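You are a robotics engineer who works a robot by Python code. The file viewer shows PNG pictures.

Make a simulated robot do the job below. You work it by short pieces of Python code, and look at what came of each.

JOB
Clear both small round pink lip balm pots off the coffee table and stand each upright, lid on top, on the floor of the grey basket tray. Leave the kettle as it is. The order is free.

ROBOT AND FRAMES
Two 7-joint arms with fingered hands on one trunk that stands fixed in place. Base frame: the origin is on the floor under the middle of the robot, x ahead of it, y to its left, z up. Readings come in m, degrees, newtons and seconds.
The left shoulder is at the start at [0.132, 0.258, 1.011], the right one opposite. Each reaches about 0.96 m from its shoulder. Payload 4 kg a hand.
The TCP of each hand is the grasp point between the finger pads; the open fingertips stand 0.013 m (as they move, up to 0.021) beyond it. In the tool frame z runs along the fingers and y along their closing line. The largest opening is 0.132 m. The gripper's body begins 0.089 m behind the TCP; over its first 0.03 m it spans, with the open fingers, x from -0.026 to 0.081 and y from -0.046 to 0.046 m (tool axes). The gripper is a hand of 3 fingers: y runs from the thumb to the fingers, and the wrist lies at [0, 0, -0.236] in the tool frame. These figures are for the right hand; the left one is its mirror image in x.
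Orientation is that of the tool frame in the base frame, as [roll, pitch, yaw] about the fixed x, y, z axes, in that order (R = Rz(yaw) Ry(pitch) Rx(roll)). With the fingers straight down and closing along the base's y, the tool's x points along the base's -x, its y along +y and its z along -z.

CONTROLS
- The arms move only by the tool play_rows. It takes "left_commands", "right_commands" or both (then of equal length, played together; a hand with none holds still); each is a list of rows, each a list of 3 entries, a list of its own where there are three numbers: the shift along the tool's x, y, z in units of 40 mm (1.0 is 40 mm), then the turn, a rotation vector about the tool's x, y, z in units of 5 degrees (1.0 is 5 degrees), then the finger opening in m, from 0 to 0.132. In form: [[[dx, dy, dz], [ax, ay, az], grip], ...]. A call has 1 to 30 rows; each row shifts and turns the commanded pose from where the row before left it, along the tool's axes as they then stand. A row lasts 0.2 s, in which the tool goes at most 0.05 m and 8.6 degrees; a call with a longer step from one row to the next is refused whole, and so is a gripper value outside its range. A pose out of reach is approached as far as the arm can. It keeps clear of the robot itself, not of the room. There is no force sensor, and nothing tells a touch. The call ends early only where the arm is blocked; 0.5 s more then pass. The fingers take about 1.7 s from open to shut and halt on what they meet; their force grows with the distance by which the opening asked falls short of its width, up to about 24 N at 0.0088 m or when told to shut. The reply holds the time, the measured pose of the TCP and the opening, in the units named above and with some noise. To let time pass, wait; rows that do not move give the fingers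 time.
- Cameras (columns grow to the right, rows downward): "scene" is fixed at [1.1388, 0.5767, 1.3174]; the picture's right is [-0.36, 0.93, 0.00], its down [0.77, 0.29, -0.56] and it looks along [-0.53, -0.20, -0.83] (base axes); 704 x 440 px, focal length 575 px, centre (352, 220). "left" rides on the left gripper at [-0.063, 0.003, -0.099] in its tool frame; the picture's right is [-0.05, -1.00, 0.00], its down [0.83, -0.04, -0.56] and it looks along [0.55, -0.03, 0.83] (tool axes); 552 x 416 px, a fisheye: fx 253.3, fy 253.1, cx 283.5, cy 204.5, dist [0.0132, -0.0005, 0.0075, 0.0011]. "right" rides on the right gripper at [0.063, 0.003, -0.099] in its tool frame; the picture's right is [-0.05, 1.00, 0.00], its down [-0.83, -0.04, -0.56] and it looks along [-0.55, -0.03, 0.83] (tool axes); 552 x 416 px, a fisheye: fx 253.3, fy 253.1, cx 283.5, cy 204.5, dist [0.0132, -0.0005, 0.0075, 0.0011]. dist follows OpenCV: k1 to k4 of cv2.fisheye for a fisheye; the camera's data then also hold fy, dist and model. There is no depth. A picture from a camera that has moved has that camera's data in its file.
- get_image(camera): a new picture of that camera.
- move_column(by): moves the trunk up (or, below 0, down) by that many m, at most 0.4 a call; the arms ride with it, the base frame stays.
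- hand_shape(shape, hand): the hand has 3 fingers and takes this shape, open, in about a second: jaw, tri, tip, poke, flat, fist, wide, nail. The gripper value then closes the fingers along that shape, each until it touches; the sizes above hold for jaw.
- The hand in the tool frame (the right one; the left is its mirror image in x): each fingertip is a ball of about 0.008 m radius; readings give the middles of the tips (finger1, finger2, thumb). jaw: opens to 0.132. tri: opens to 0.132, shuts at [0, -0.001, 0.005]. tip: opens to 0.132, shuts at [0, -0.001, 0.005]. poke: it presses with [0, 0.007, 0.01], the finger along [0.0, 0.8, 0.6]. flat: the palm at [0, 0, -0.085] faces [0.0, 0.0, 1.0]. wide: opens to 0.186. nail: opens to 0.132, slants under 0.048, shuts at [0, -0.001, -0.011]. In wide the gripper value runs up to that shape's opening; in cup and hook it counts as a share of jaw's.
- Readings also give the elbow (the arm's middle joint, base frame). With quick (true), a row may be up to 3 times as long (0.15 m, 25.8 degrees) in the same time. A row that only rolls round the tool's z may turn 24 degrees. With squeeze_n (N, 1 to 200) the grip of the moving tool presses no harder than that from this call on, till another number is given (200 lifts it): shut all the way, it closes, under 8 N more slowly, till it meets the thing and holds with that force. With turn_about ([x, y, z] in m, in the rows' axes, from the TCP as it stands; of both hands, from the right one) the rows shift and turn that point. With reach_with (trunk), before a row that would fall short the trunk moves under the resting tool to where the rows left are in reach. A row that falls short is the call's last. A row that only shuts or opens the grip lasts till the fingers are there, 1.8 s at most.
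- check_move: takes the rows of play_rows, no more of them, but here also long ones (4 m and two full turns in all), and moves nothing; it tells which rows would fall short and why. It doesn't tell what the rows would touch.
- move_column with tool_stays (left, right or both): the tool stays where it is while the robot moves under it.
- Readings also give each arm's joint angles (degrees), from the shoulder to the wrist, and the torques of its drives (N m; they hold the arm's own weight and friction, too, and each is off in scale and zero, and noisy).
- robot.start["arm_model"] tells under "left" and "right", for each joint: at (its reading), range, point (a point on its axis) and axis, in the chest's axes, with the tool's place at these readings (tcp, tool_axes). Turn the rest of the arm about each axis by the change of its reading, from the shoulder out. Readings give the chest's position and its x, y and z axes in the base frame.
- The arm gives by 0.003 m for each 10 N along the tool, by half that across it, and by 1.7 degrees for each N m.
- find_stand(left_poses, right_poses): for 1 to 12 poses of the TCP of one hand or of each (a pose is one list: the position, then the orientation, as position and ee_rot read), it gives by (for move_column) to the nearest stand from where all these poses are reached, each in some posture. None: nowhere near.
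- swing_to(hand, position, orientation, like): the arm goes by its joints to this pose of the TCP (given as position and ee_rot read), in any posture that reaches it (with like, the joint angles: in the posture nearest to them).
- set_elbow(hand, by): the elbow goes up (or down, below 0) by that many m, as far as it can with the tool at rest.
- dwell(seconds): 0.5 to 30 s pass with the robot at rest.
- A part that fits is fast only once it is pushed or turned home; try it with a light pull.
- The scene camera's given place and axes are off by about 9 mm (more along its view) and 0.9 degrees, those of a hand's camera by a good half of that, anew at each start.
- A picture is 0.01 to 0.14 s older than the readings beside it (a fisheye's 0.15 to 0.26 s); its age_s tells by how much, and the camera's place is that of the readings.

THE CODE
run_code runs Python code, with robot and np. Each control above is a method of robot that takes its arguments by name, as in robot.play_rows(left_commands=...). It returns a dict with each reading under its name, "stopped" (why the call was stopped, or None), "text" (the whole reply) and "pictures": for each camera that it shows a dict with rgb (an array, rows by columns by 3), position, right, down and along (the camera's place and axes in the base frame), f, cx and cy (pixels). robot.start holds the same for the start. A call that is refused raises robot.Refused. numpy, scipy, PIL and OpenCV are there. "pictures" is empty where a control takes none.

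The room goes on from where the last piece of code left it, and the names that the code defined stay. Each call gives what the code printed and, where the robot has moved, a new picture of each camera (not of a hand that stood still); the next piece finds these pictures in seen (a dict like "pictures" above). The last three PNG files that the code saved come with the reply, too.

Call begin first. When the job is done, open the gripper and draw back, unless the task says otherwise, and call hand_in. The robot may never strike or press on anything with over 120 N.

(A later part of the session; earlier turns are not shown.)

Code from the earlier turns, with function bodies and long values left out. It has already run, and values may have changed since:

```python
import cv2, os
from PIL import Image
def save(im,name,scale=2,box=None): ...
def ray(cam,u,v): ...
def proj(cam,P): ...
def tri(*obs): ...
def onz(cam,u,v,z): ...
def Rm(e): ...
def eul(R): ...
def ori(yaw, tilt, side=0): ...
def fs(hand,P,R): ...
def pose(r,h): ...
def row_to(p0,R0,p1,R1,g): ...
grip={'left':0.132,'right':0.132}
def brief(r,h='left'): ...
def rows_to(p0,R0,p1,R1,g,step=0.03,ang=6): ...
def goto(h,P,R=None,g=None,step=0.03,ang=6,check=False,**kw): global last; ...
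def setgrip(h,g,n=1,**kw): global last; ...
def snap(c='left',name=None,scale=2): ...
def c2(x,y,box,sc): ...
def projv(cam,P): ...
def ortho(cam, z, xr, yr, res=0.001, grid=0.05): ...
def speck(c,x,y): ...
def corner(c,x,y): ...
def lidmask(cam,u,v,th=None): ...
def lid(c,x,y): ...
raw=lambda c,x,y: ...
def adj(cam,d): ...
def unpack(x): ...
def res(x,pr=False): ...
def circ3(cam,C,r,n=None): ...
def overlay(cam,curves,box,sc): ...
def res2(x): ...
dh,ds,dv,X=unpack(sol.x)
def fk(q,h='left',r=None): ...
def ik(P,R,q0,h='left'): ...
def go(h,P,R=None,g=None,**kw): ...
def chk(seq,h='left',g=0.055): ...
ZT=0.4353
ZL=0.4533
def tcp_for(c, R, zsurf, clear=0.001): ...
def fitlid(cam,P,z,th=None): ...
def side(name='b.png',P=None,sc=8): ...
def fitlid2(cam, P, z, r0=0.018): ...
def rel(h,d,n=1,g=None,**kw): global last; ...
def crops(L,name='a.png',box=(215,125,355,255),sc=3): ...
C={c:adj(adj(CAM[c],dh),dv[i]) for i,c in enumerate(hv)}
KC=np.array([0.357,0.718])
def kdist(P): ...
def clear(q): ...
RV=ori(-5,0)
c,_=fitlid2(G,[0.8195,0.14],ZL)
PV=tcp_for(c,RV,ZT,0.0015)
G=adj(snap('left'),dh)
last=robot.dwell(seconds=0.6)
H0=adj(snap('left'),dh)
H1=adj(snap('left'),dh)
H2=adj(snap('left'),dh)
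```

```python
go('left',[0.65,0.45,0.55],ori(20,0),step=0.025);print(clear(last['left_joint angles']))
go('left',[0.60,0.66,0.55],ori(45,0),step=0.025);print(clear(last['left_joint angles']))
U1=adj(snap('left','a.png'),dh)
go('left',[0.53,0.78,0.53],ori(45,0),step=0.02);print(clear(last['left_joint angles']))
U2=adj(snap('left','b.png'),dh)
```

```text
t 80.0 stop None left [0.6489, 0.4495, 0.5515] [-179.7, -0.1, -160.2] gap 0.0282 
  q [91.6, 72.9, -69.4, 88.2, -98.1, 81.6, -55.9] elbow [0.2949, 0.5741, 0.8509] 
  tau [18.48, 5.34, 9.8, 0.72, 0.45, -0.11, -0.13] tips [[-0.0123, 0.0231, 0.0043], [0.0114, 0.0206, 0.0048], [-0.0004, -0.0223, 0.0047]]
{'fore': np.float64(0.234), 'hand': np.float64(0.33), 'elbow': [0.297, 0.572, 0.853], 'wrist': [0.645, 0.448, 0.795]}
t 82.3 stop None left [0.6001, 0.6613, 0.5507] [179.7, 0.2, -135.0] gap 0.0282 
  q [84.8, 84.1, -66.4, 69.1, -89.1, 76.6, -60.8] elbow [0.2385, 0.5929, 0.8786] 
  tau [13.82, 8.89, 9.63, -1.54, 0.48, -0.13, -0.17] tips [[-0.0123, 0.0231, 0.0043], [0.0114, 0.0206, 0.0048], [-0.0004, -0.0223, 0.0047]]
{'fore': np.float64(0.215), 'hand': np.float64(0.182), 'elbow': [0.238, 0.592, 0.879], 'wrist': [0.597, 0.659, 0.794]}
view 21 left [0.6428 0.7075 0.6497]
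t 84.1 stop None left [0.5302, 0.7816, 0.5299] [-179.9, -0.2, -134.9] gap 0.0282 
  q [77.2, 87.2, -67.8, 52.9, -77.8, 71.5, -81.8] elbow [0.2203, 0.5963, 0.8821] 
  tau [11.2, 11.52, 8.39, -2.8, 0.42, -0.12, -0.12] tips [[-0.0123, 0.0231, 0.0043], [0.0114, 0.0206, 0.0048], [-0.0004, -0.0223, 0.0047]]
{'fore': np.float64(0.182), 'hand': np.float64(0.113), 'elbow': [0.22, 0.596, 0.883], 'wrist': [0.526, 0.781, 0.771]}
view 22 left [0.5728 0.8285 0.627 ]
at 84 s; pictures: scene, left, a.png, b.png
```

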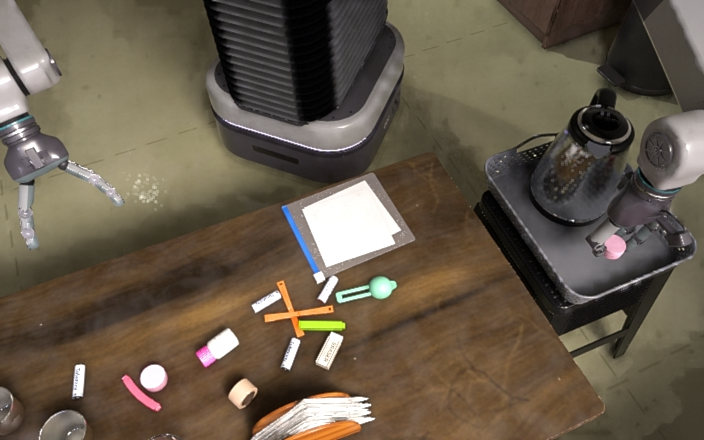

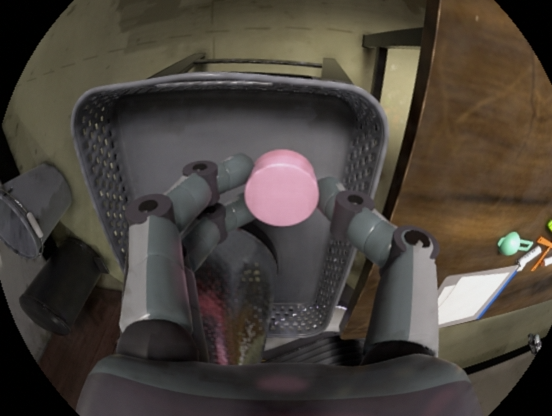

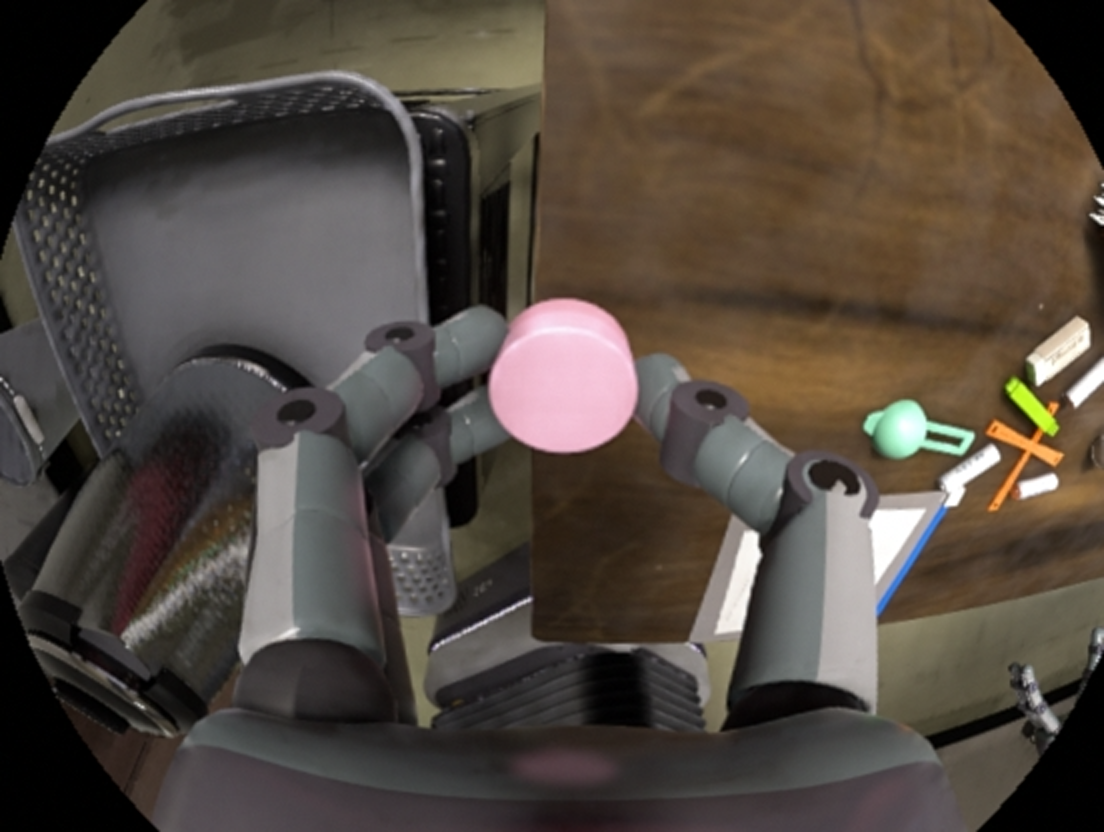

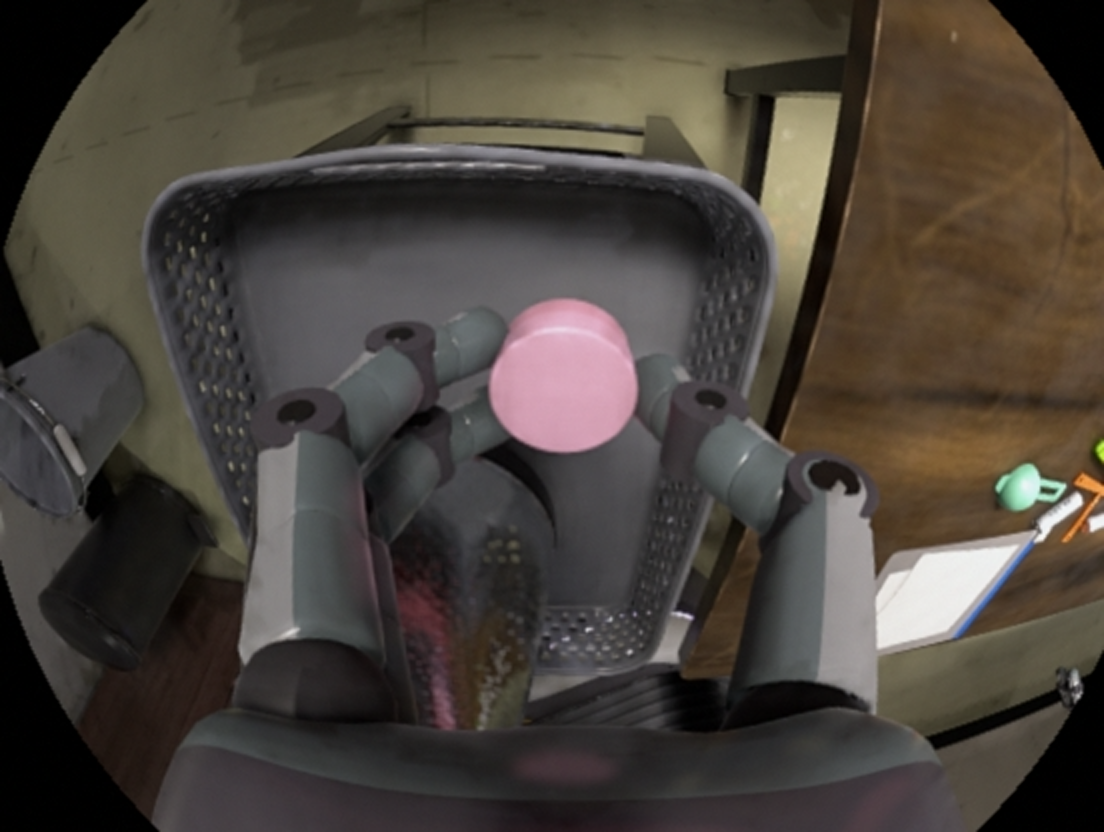

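```python
go('left',[0.462,0.836,0.505],ori(45,0),step=0.015);print(clear(last['left_joint angles']))
U3=adj(snap('left'),dh)
def uw(u,w,z): 
    u=np.asarray(u,float);w=np.asarray(w,float)
    return np.stack([(u-w)/2**.5,(u+w)/2**.5,np.zeros_like(u+w)+z],-1)
def ortho2(cam,z,ur,wr,res=0.0005,grid=0.02,gam=0.7):
    us=np.arange(ur[1],ur[0],-res);ws=np.arange(wr[1],wr[0],-res)
    U,W=np.meshgrid(us,ws,indexing='ij')
    a,b=projv(cam,uw(U,W,z))
    im=cv2.remap(cam['rgb'],a.astype('f4'),b.astype('f4'),cv2.INTER_CUBIC)
    im=np.ascontiguousarray(np.clip(im*1.7,0,255).astype('u1'))
    for x in np.arange(np.ceil(ur[0]/grid)*grid,ur[1],grid):
        i=int(round((ur[1]-x)/res)); cv2.putText(im,'%.2f'%x,(0,i),0,0.33,(255,255,0))
        for y in np.arange(np.ceil(wr[0]/grid)*grid,wr[1],grid):
            j=int(round((wr[1]-y)/res)); cv2.drawMarker(im,(j,i),(0,255,255),cv2.MARKER_CROSS,3)
    for y in np.arange(np.ceil(wr[0]/grid)*grid,wr[1],grid):
        j=int(round((wr[1]-y)/res)); cv2.putText(im,'%.2f'%y,(j-12,10),0,0.33,(255,255,0))
    return im
Image.fromarray(np.vstack([np.hstack([ortho2(c,0.415,(0.79,0.99),(0.09,0.39)) for c in cs]) for cs in ((U1,U2),(U3,C['S0']),(C['L0'],C['T2']))])).save('a.png')
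```

```text
t 86.8 stop None left [0.4633, 0.8352, 0.5102] [-180.0, -0.1, -134.9] gap 0.0282 
  q [69.2, 90.6, -71.9, 47.3, -64.9, 65.9, -93.6] elbow [0.1992, 0.5971, 0.8885] 
  tau [8.99, 14.43, 7.24, -4.48, 0.44, -0.05, -0.12] tips [[-0.0123, 0.0231, 0.0043], [0.0114, 0.0206, 0.0048], [-0.0003, -0.0232, 0.0037]]
{'fore': np.float64(0.161), 'hand': np.float64(0.086), 'elbow': [0.203, 0.598, 0.891], 'wrist': [0.459, 0.833, 0.753]}
view 23 left [0.5066 0.8816 0.6078]
at 87 s; pictures: scene, left, a.png
```

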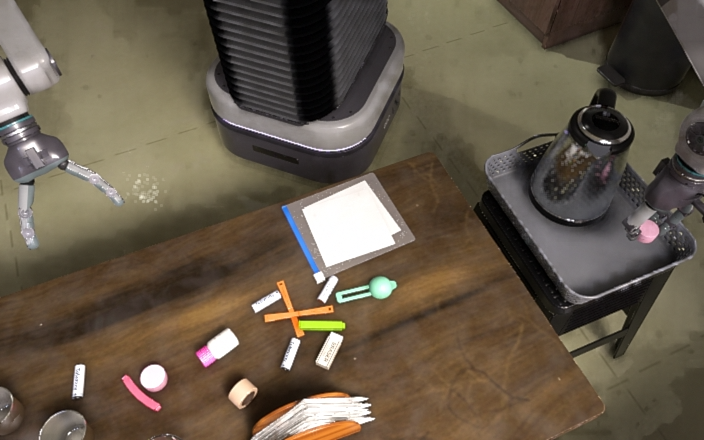

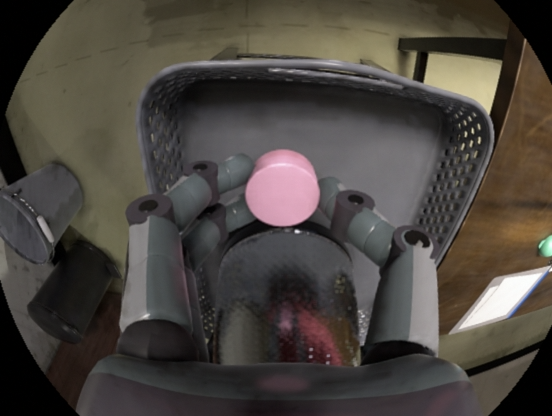

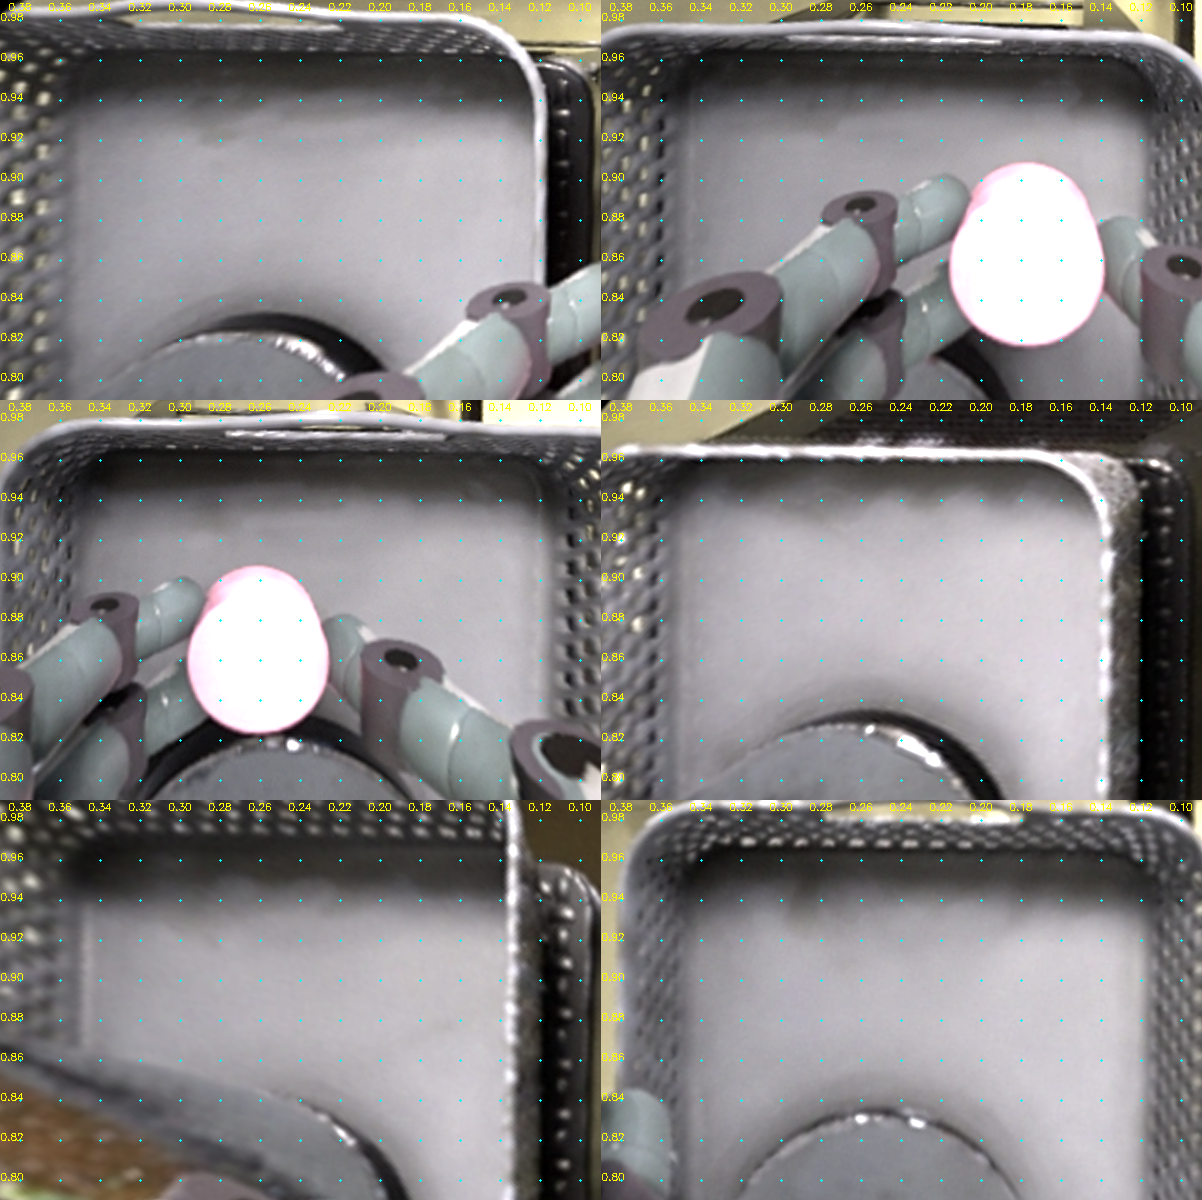

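```python
R45=ori(45,0)
P1=uw(0.915,0.272,0.0)
go('left',P1+[0,0,0.475],R45,step=0.01);print(clear(last['left_joint angles']))
go('left',P1+[0,0,0.445],R45,step=0.008);print(clear(last['left_joint angles']))
U4=adj(snap('left','a.png'),dh)
Sx=robot.get_image(camera='scene')['pictures']['scene'];save(Sx['rgb'],'b.png',4,(470,40,704,320))
Image.fromarray(np.vstack([np.hstack([ortho2(c,0.416,(0.79,0.99),(0.09,0.39)) for c in cs]) for cs in ((U1,U4),)])).save('c.png')
```

```text
t 87.9 stop None left [0.4549, 0.8388, 0.4734] [179.8, 0.4, -135.0] gap 0.0282 
  q [65.6, 88.0, -73.7, 44.3, -60.7, 61.8, -96.3] elbow [0.2114, 0.5982, 0.878] 
  tau [7.94, 15.28, 6.23, -5.01, 0.53, -0.29, -0.18] tips [[-0.0123, 0.0231, 0.0043], [0.0114, 0.0206, 0.0048], [-0.0003, -0.0232, 0.0037]]
{'fore': np.float64(0.13), 'hand': np.float64(0.08), 'elbow': [0.21, 0.597, 0.876], 'wrist': [0.45, 0.836, 0.717]}
t 89.0 stop None left [0.4539, 0.8379, 0.4446] [-179.9, -0.1, -135.1] gap 0.0282 
  q [63.8, 84.1, -74.0, 39.8, -58.6, 60.7, -98.6] elbow [0.2197, 0.5952, 0.8552] 
  tau [8.31, 15.62, 5.35, -5.19, 0.43, -0.2, -0.13] tips [[-0.0123, 0.0231, 0.0043], [0.0114, 0.0206, 0.0048], [-0.0003, -0.0232, 0.0037]]
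{'fore': np.float64(0.107), 'hand': np.float64(0.076), 'elbow': [0.221, 0.593, 0.856], 'wrist': [0.451, 0.838, 0.689]}
view 24 left [0.4971 0.8855 0.545 ]
at 89 s; pictures: scene, left, a.png, b.png, c.png
```

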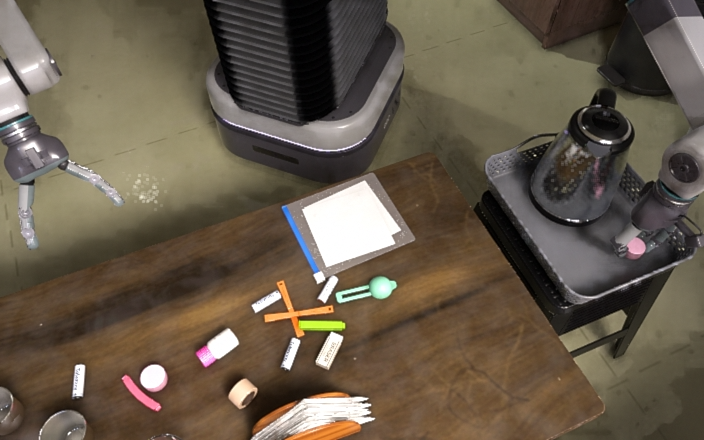

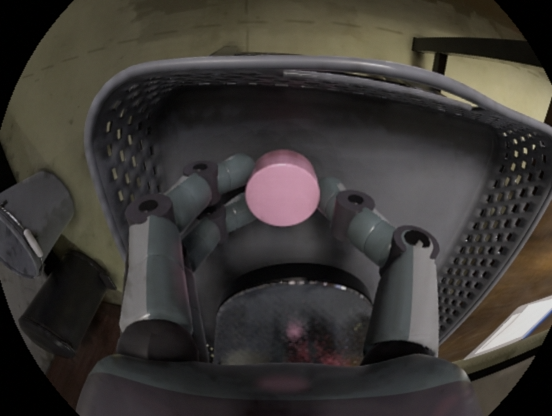

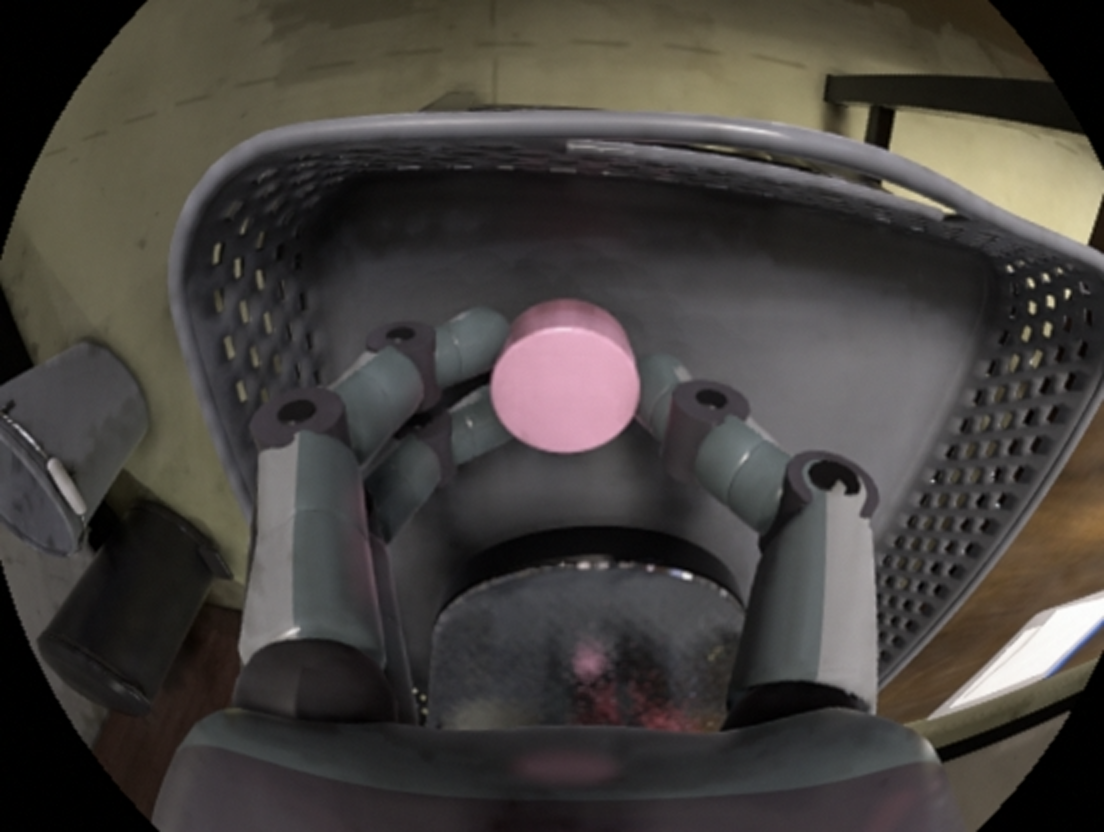

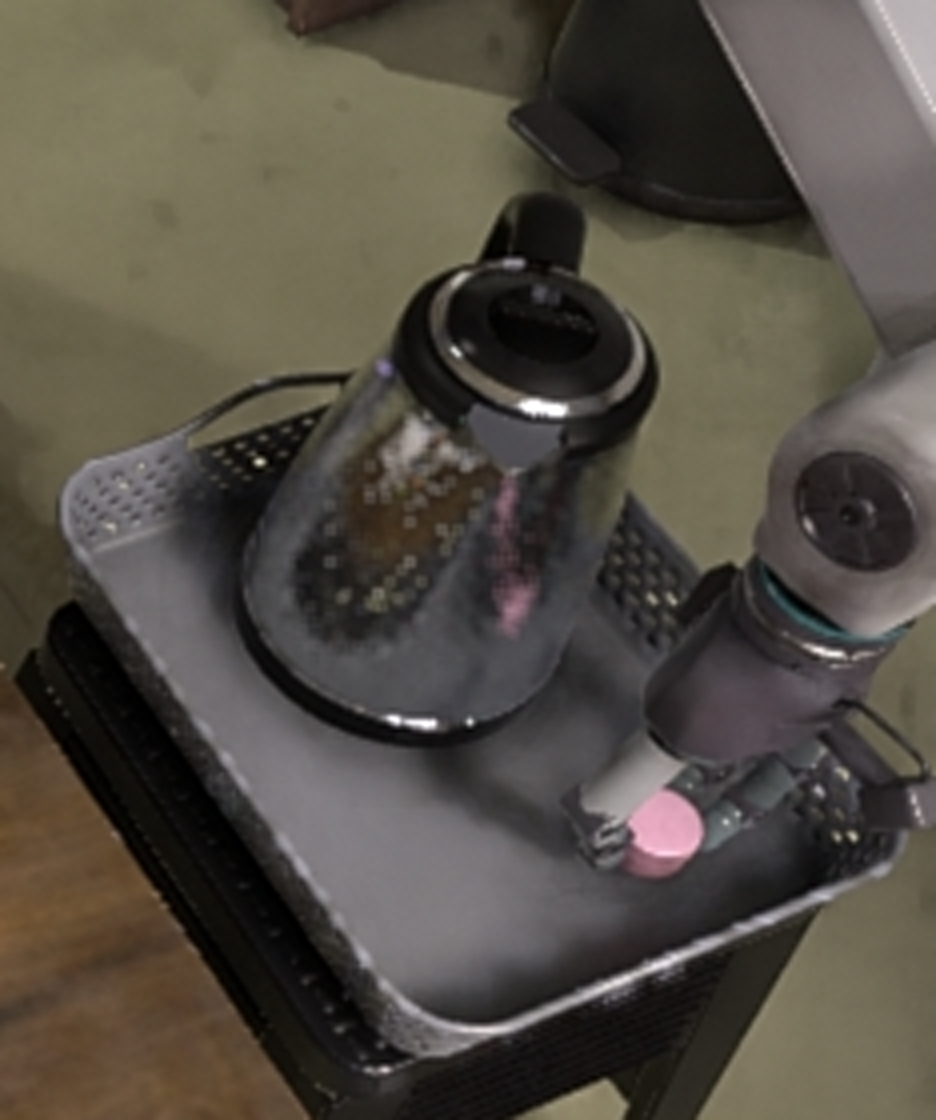

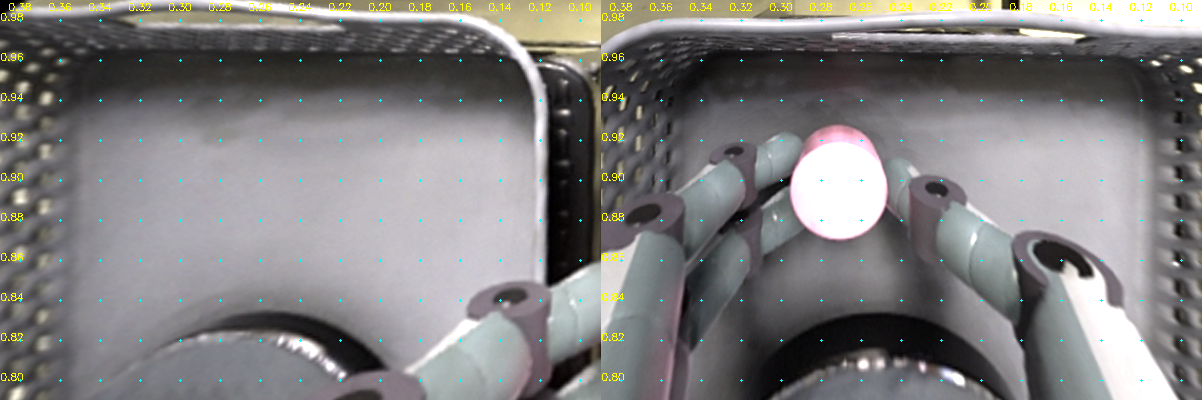

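```python
def sample(n=4):
    global last
    T=[];Z=[]
    for i in range(n):
        last=robot.play_rows(left_commands=[[[0,0,0],[0,0,0],grip['left']]]);T.append(last['left_joint torques']);Z.append(last['left_position'])
    return np.mean(T,0),np.mean(Z,0)
def dz(d):
    global last
    p,R=pose(last,'left')
    last=robot.play_rows(left_commands=[[list(map(float,R.T@np.array([0,0,d])/0.04)),[0,0,0],grip['left']]])
dz(-0.005);T0,Z=sample();print(Z.round(4),T0.round(2))
ims=[]
for i in range(6):
    dz(-0.002);T,Z=sample();print(Z.round(4),(T-T0).round(2),last['left_finger_gap'])
    ims.append(robot.get_image(camera='left')['pictures']['left'])
    if T0[1]-T[1]>1.5 or Z[2]<0.4305:break
crops(ims,sc=2)
```

```text
[0.4526 0.8394 0.4411] [ 8.6  15.38  5.17 -5.45  0.46 -0.18 -0.13]
[0.4546 0.8401 0.4384] [ 0.25 -0.02  0.22 -0.04 -0.01  0.    0.01] 0.0282
[0.4548 0.8383 0.437 ] [ 0.12  0.18  0.03 -0.01 -0.04  0.03 -0.03] 0.0282
[0.4542 0.8388 0.4359] [ 0.03  0.01  0.14 -0.03 -0.01  0.03 -0.01] 0.0282
[0.4538 0.8386 0.4332] [ 0.36 -0.06  0.08  0.11 -0.01  0.04 -0.  ] 0.0282
[0.4539 0.8382 0.4321] [-1.55 -0.87 -1.04  0.53 -0.18  0.16 -0.03] 0.0281
[0.4538 0.8386 0.4319] [-1.92 -1.9  -1.62  0.38 -0.4  -0.42 -0.01] 0.0285
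at 101 s; pictures: scene, left, a.png
```

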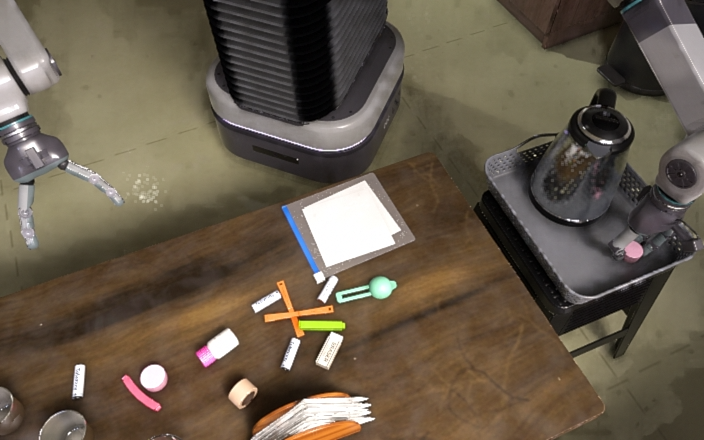

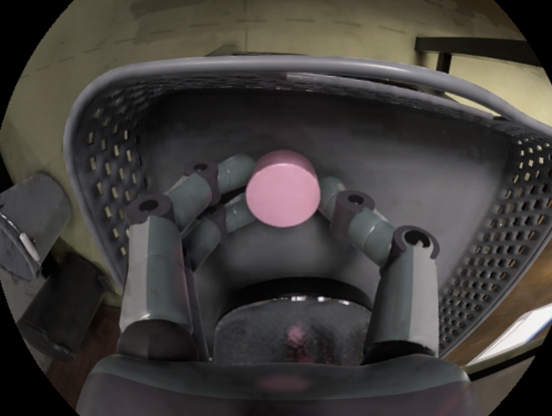

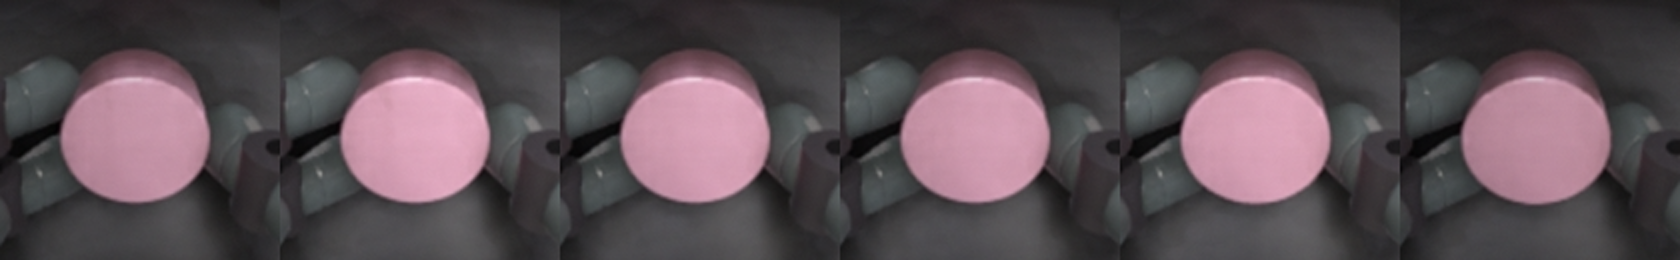

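```python
dz(0.001)
setgrip('left',0.048)
last=robot.dwell(seconds=0.5)
K0=adj(snap('left'),dh)
rel('left',[0,0,0.03],n=5)
K1=adj(snap('left'),dh)
go('left',P1+[0,0,0.53],R45,step=0.015)
K2=adj(snap('left','a.png'),dh)
for k in (K0,K1,K2): print(fitlid2(k,P1,0.436))
crops([K0,K1],'b.png')
```

```text
t 103.0 stop None left [0.4549, 0.8404, 0.4327] [179.8, 0.0, -135.1] gap 0.0537 
  q [63.0, 81.8, -73.9, 36.9, -58.1, 60.1, -99.8] elbow [0.2247, 0.5874, 0.8429] 
  tau [7.7, 13.56, 4.27, -4.27, 0.42, -0.05, -0.18] tips [[-0.0119, 0.0365, 0.0054], [0.011, 0.0336, 0.0051], [0.0001, -0.0348, 0.0033]]
view 25 left [0.4963 0.8862 0.5312]
t 104.9 stop None left [0.4545, 0.8411, 0.4611] [-179.9, -0.1, -135.1] gap 0.0487 
  q [64.1, 85.7, -73.1, 41.4, -59.7, 61.7, -97.9] elbow [0.2142, 0.5993, 0.8653] 
  tau [8.75, 14.81, 5.72, -5.48, 0.43, -0.07, -0.13] tips [[-0.0124, 0.0327, 0.0046], [0.0121, 0.032, 0.0051], [0.0001, -0.0327, 0.0039]]
view 26 left [0.4969 0.886  0.5596]
t 106.3 stop None left [0.4548, 0.8377, 0.5296] [-179.9, 0.0, -135.0] gap 0.0487 
  q [66.7, 93.6, -69.7, 49.5, -63.7, 66.6, -94.0] elbow [0.1899, 0.5998, 0.9046] 
  tau [7.94, 14.47, 7.11, -5.26, 0.37, -0.05, -0.2] tips [[-0.0124, 0.0327, 0.0046], [0.0121, 0.032, 0.0051], [0.0001, -0.0327, 0.0039]]
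view 27 left [0.495  0.8841 0.6279]
(array([0.4529, 0.8413, 0.0186]), np.float64(2e-05))
(array([0.4523, 0.8413, 0.0186]), np.float64(3e-05))
(array([0.4518, 0.842 , 0.0184]), np.float64(1e-05))
at 106 s; pictures: scene, left, a.png, b.png
```

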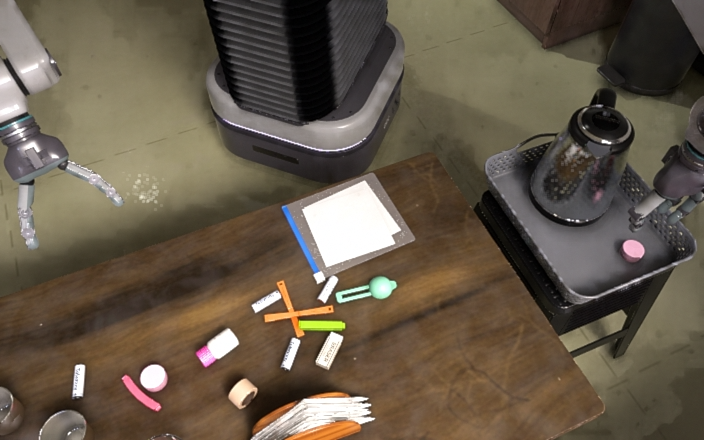

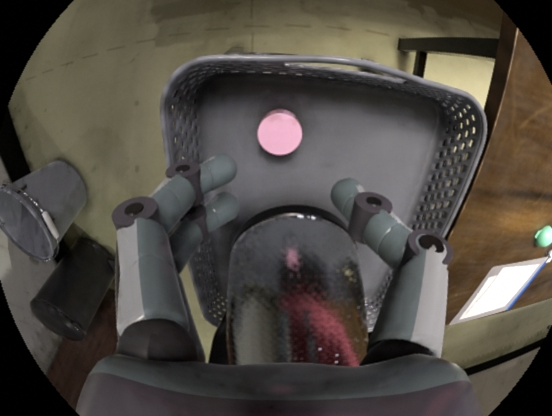

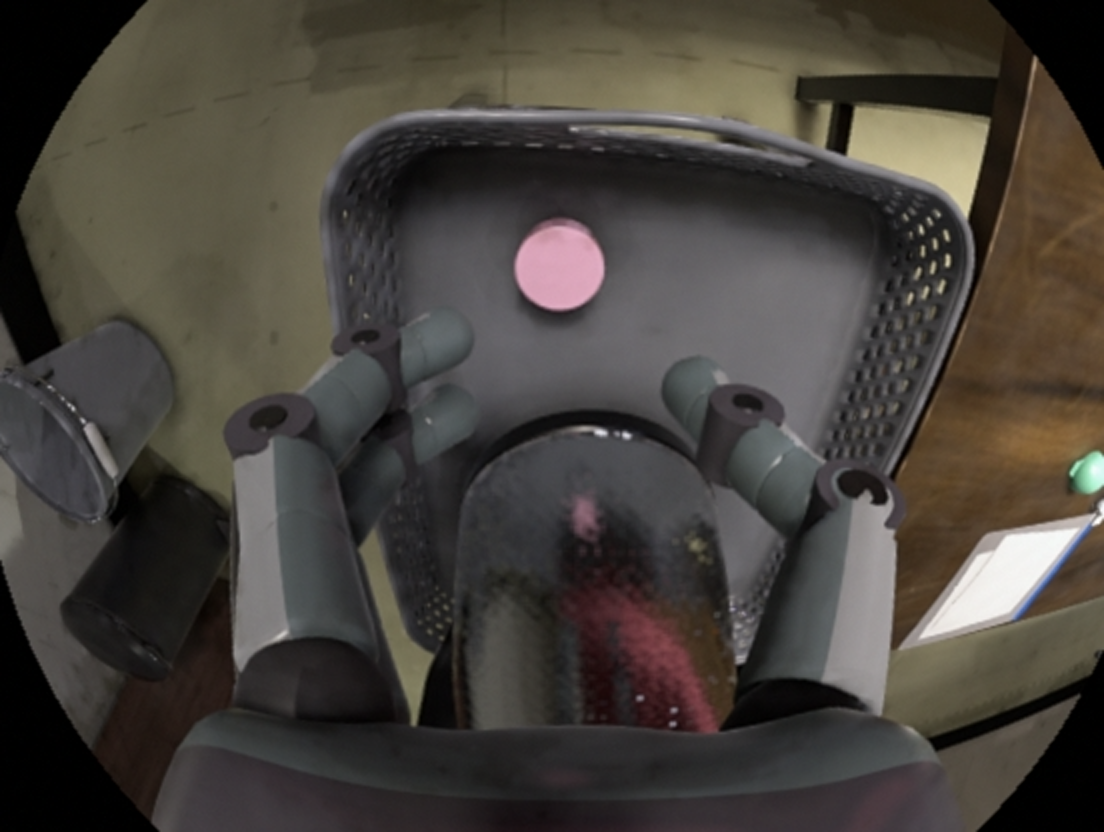

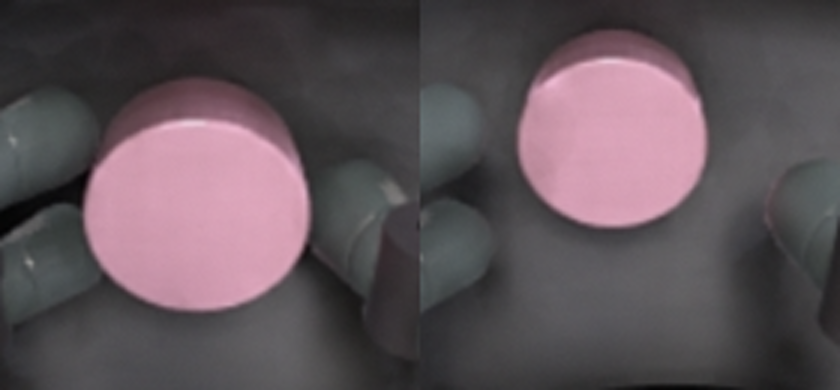

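```python
go('left',[0.53,0.78,0.53],R45,step=0.025)
go('left',[0.60,0.66,0.55],R45)
go('left',[0.66,0.45,0.55],ori(20,0))
go('left',[0.78,0.22,0.54],ori(0,10))
RB=ori(-10,32);PB=tcp_for([0.9657,0.1895],RB,ZT,0.0005);print(PB)
go('left',PB+[-0.04,0,0.06],RB,g=0.05)
go('left',PB+[-0.002,0,0.025],RB,step=0.012)
G=adj(snap('left','a.png'),dh);print(fitlid2(G,[0.9657,0.1895],ZL));side()
```

```text
t 107.7 stop None left [0.5296, 0.7797, 0.5293] [-179.9, -0.1, -135.0] gap 0.0488 
  q [71.5, 87.7, -61.9, 53.8, -78.0, 71.4, -81.4] elbow [0.2176, 0.5949, 0.8825] 
  tau [9.81, 13.06, 7.64, -3.26, 0.59, -0.16, -0.19] tips [[-0.0124, 0.0327, 0.0046], [0.0121, 0.032, 0.0051], [0.0001, -0.0327, 0.0039]]
t 109.3 stop None left [0.5997, 0.6603, 0.5498] [-179.9, -0.1, -135.0] gap 0.0488 
  q [82.1, 84.1, -63.7, 69.2, -88.9, 76.6, -60.9] elbow [0.2353, 0.5917, 0.8746] 
  tau [13.2, 9.56, 9.95, -1.46, 0.54, -0.22, -0.14] tips [[-0.0124, 0.0327, 0.0046], [0.0121, 0.032, 0.0051], [0.0001, -0.0327, 0.0039]]
t 111.5 stop None left [0.6605, 0.4472, 0.5503] [179.6, -0.1, -159.8] gap 0.0486 
  q [86.0, 69.8, -61.3, 86.1, -101.6, 84.6, -56.0] elbow [0.303, 0.5677, 0.8345] 
  tau [18.46, 6.66, 10.31, 0.44, 0.49, -0.25, -0.21] tips [[-0.0124, 0.0327, 0.0046], [0.0121, 0.032, 0.0051], [0.0001, -0.0327, 0.0039]]
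t 113.8 stop None left [0.7798, 0.2205, 0.5394] [179.9, 10.3, 179.7] gap 0.0486 
  q [95.2, 39.4, -67.0, 76.2, -116.4, 81.6, -57.2] elbow [0.4366, 0.4531, 0.7915] 
  tau [25.88, 2.09, 9.95, 2.95, 0.47, -0.34, -0.26] tips [[-0.0124, 0.0327, 0.0046], [0.0121, 0.032, 0.0051], [0.0001, -0.0327, 0.0039]]
[0.96286491 0.18867985 0.45439927]
t 115.3 stop None left [0.9221, 0.189, 0.5149] [-179.7, 31.4, 170.1] gap 0.0505 
  q [95.0, 26.8, -65.7, 53.1, -123.2, 54.1, -74.8] elbow [0.4689, 0.3836, 0.774] 
  tau [28.48, 1.74, 7.42, 3.9, 0.35, -0.6, -0.17] tips [[-0.0124, 0.0327, 0.0046], [0.0126, 0.0332, 0.0056], [0.0005, -0.034, 0.0033]]
t 116.8 stop None left [0.9624, 0.188, 0.4785] [-180.0, 32.5, 169.9] gap 0.0505 
  q [95.8, 16.1, -63.2, 31.5, -120.5, 46.0, -86.9] elbow [0.4872, 0.3287, 0.7752] 
  tau [30.54, 0.66, 4.58, 4.39, 0.46, -0.64, -0.18] tips [[-0.0124, 0.0327, 0.0046], [0.0126, 0.0332, 0.0056], [0.0005, -0.034, 0.0033]]
view 28 left [0.9628 0.1902 0.5957]
(array([0.9655, 0.1881, 0.0183]), np.float64(9e-05))
at 117 s; pictures: scene, left, a.png, b.png
```

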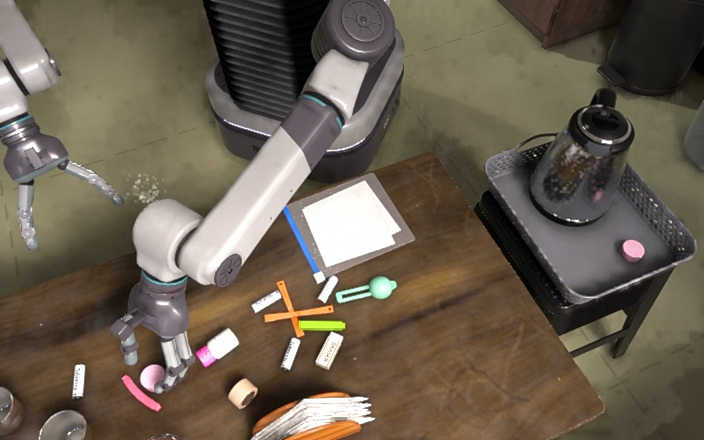

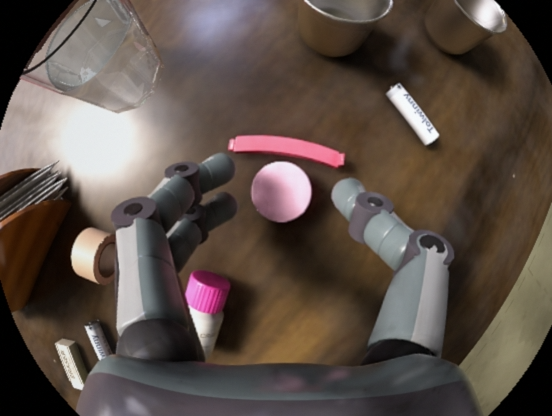

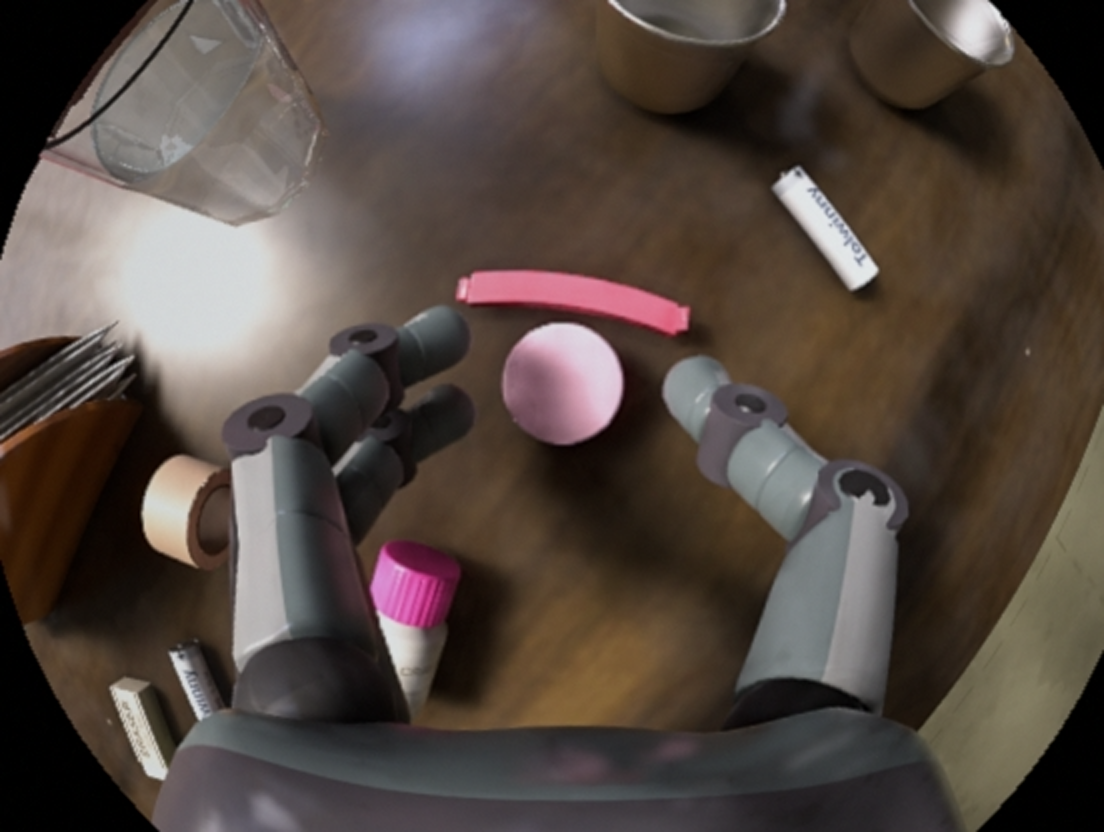

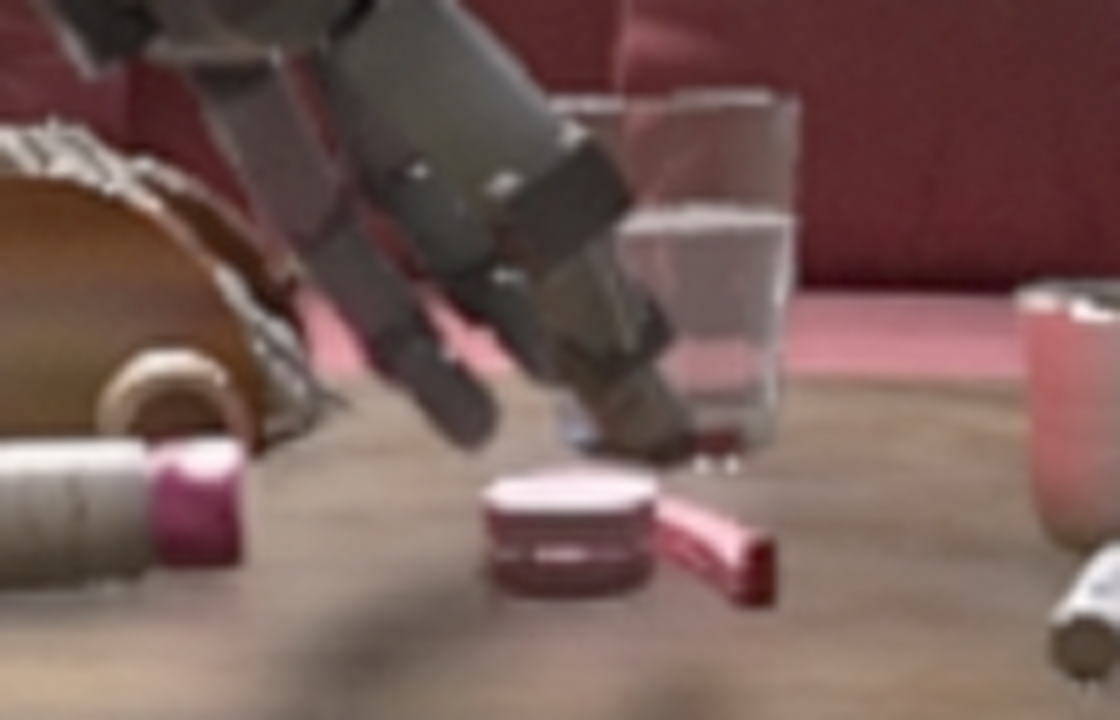

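```python
RB=ori(-10,31);PB=tcp_for([0.9650,0.1885],RB,ZT,0.0005);print(PB)
go('left',PB+[0,0,0.008],RB,step=0.006)
go('left',PB+[0,0,0.0],RB,step=0.003)
T,Z=sample();print(Z.round(4),T.round(2))
G=adj(snap('left','a.png'),dh);print(fitlid2(G,[0.9657,0.1895],ZL));side()
p,R=pose(last,'left');print([(p+R@t).round(4) for t in last['left_fingertips']])
```

```text
[0.96223819 0.18766693 0.45426629]
t 117.6 stop None left [0.9617, 0.1886, 0.4608] [179.7, 30.9, 170.2] gap 0.0505 
  q [96.0, 13.0, -62.8, 25.5, -119.9, 45.2, -89.4] elbow [0.4909, 0.3082, 0.776] 
  tau [31.3, 0.44, 4.45, 4.13, 0.4, -0.56, -0.13] tips [[-0.0124, 0.0327, 0.0046], [0.0126, 0.0332, 0.0056], [0.0005, -0.034, 0.0033]]
t 118.5 stop None left [0.9617, 0.1869, 0.4567] [-179.8, 30.9, 169.8] gap 0.0502 
  q [95.7, 11.9, -61.8, 23.1, -118.9, 44.0, -92.2] elbow [0.4907, 0.3007, 0.7751] 
  tau [31.78, 0.63, 4.25, 3.36, 0.46, -0.65, -0.17] tips [[-0.0124, 0.0327, 0.0046], [0.0126, 0.0332, 0.0056], [0.0005, -0.034, 0.0033]]
[0.962  0.1872 0.4562] [30.46  0.78  3.8   3.88  0.46 -0.42 -0.15]
view 29 left [0.9653 0.19   0.5725]
(array([0.9648, 0.1887, 0.0182]), np.float64(3e-05))
[array([0.9806, 0.2171, 0.4585]), array([0.9601, 0.2213, 0.4447]), array([0.9573, 0.1535, 0.4531])]
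at 120 s; pictures: scene, left, a.png, b.png
```

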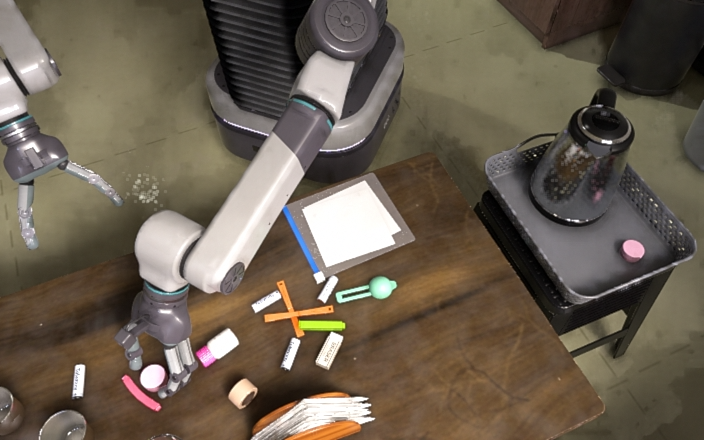

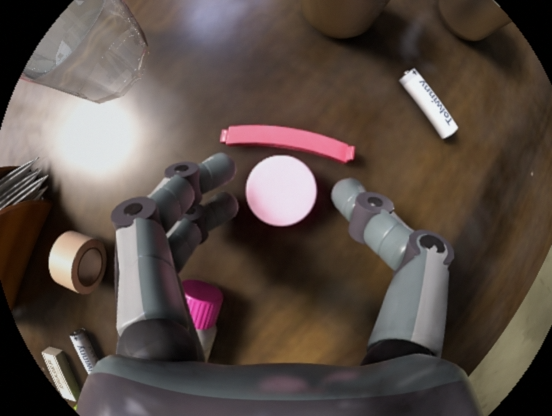

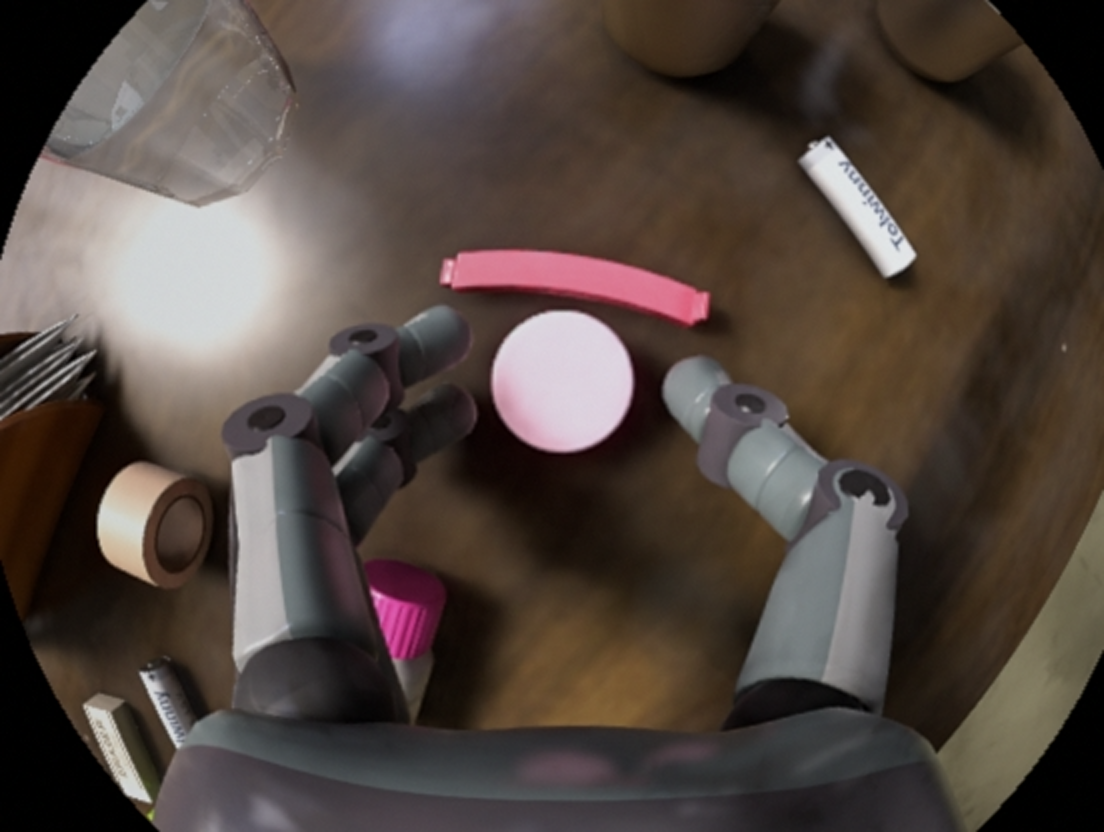

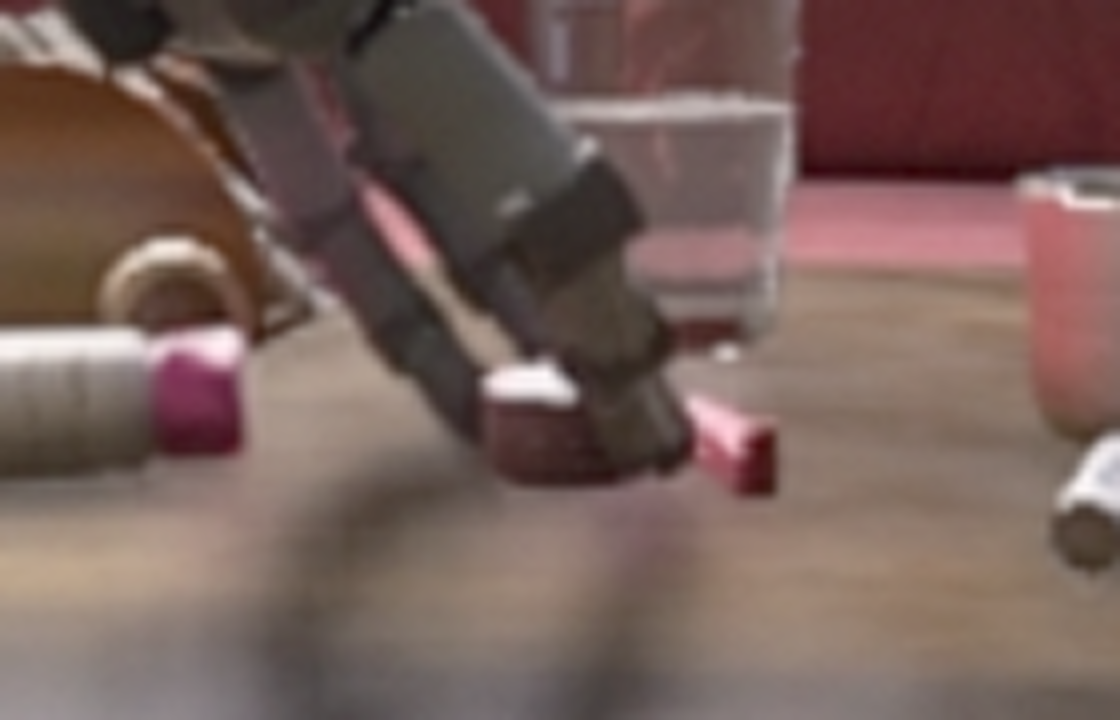

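```python
RB2=ori(-10,32,5);PB2=tcp_for([0.9645,0.1887],RB2,ZT,0.0008);print(PB2,[(PB2+RB2@t).round(4) for t in ([-0.012,0.023,0.005],[0.012,0.023,0.005],[0,-0.026,0.004])])
try:
    go('left',PB2,RB2,step=0.003,ang=2)
except RuntimeError as e: print(e)
T,Z=sample();print(Z.round(4),T.round(2))
G=adj(snap('left','a.png'),dh);print(fitlid2(G,[0.9657,0.1895],ZL));side()
p,R=pose(last,'left');print([(Z+R@t).round(4) for t in last['left_fingertips']])
```

```text
[0.96165916 0.18744338 0.45290924] [array([0.9773, 0.2084, 0.4567]), array([0.9572, 0.2119, 0.444 ]), array([0.9605, 0.1617, 0.4476])]
t 120.7 stop None left [0.9616, 0.1865, 0.4535] [174.9, 32.2, 169.8] gap 0.0497 
  q [96.5, 12.0, -66.9, 26.0, -125.1, 43.6, -81.8] elbow [0.4931, 0.3001, 0.7742] 
  tau [28.49, 0.88, 4.46, 2.35, 0.36, -0.09, -0.04] tips [[-0.0124, 0.0327, 0.0046], [0.0127, 0.0329, 0.0061], [0.0005, -0.034, 0.0033]]
[0.9616 0.1864 0.4534] [28.22  0.4   4.16  2.66  0.38 -0.19 -0.12]
view 30 left [0.9608 0.1809 0.571 ]
(array([0.9641, 0.1882, 0.0184]), np.float64(5e-05))
[array([0.9787, 0.2168, 0.4585]), array([0.9586, 0.2209, 0.4446]), array([0.9586, 0.1528, 0.4477])]
at 122 s; pictures: scene, left, a.png, b.png
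```

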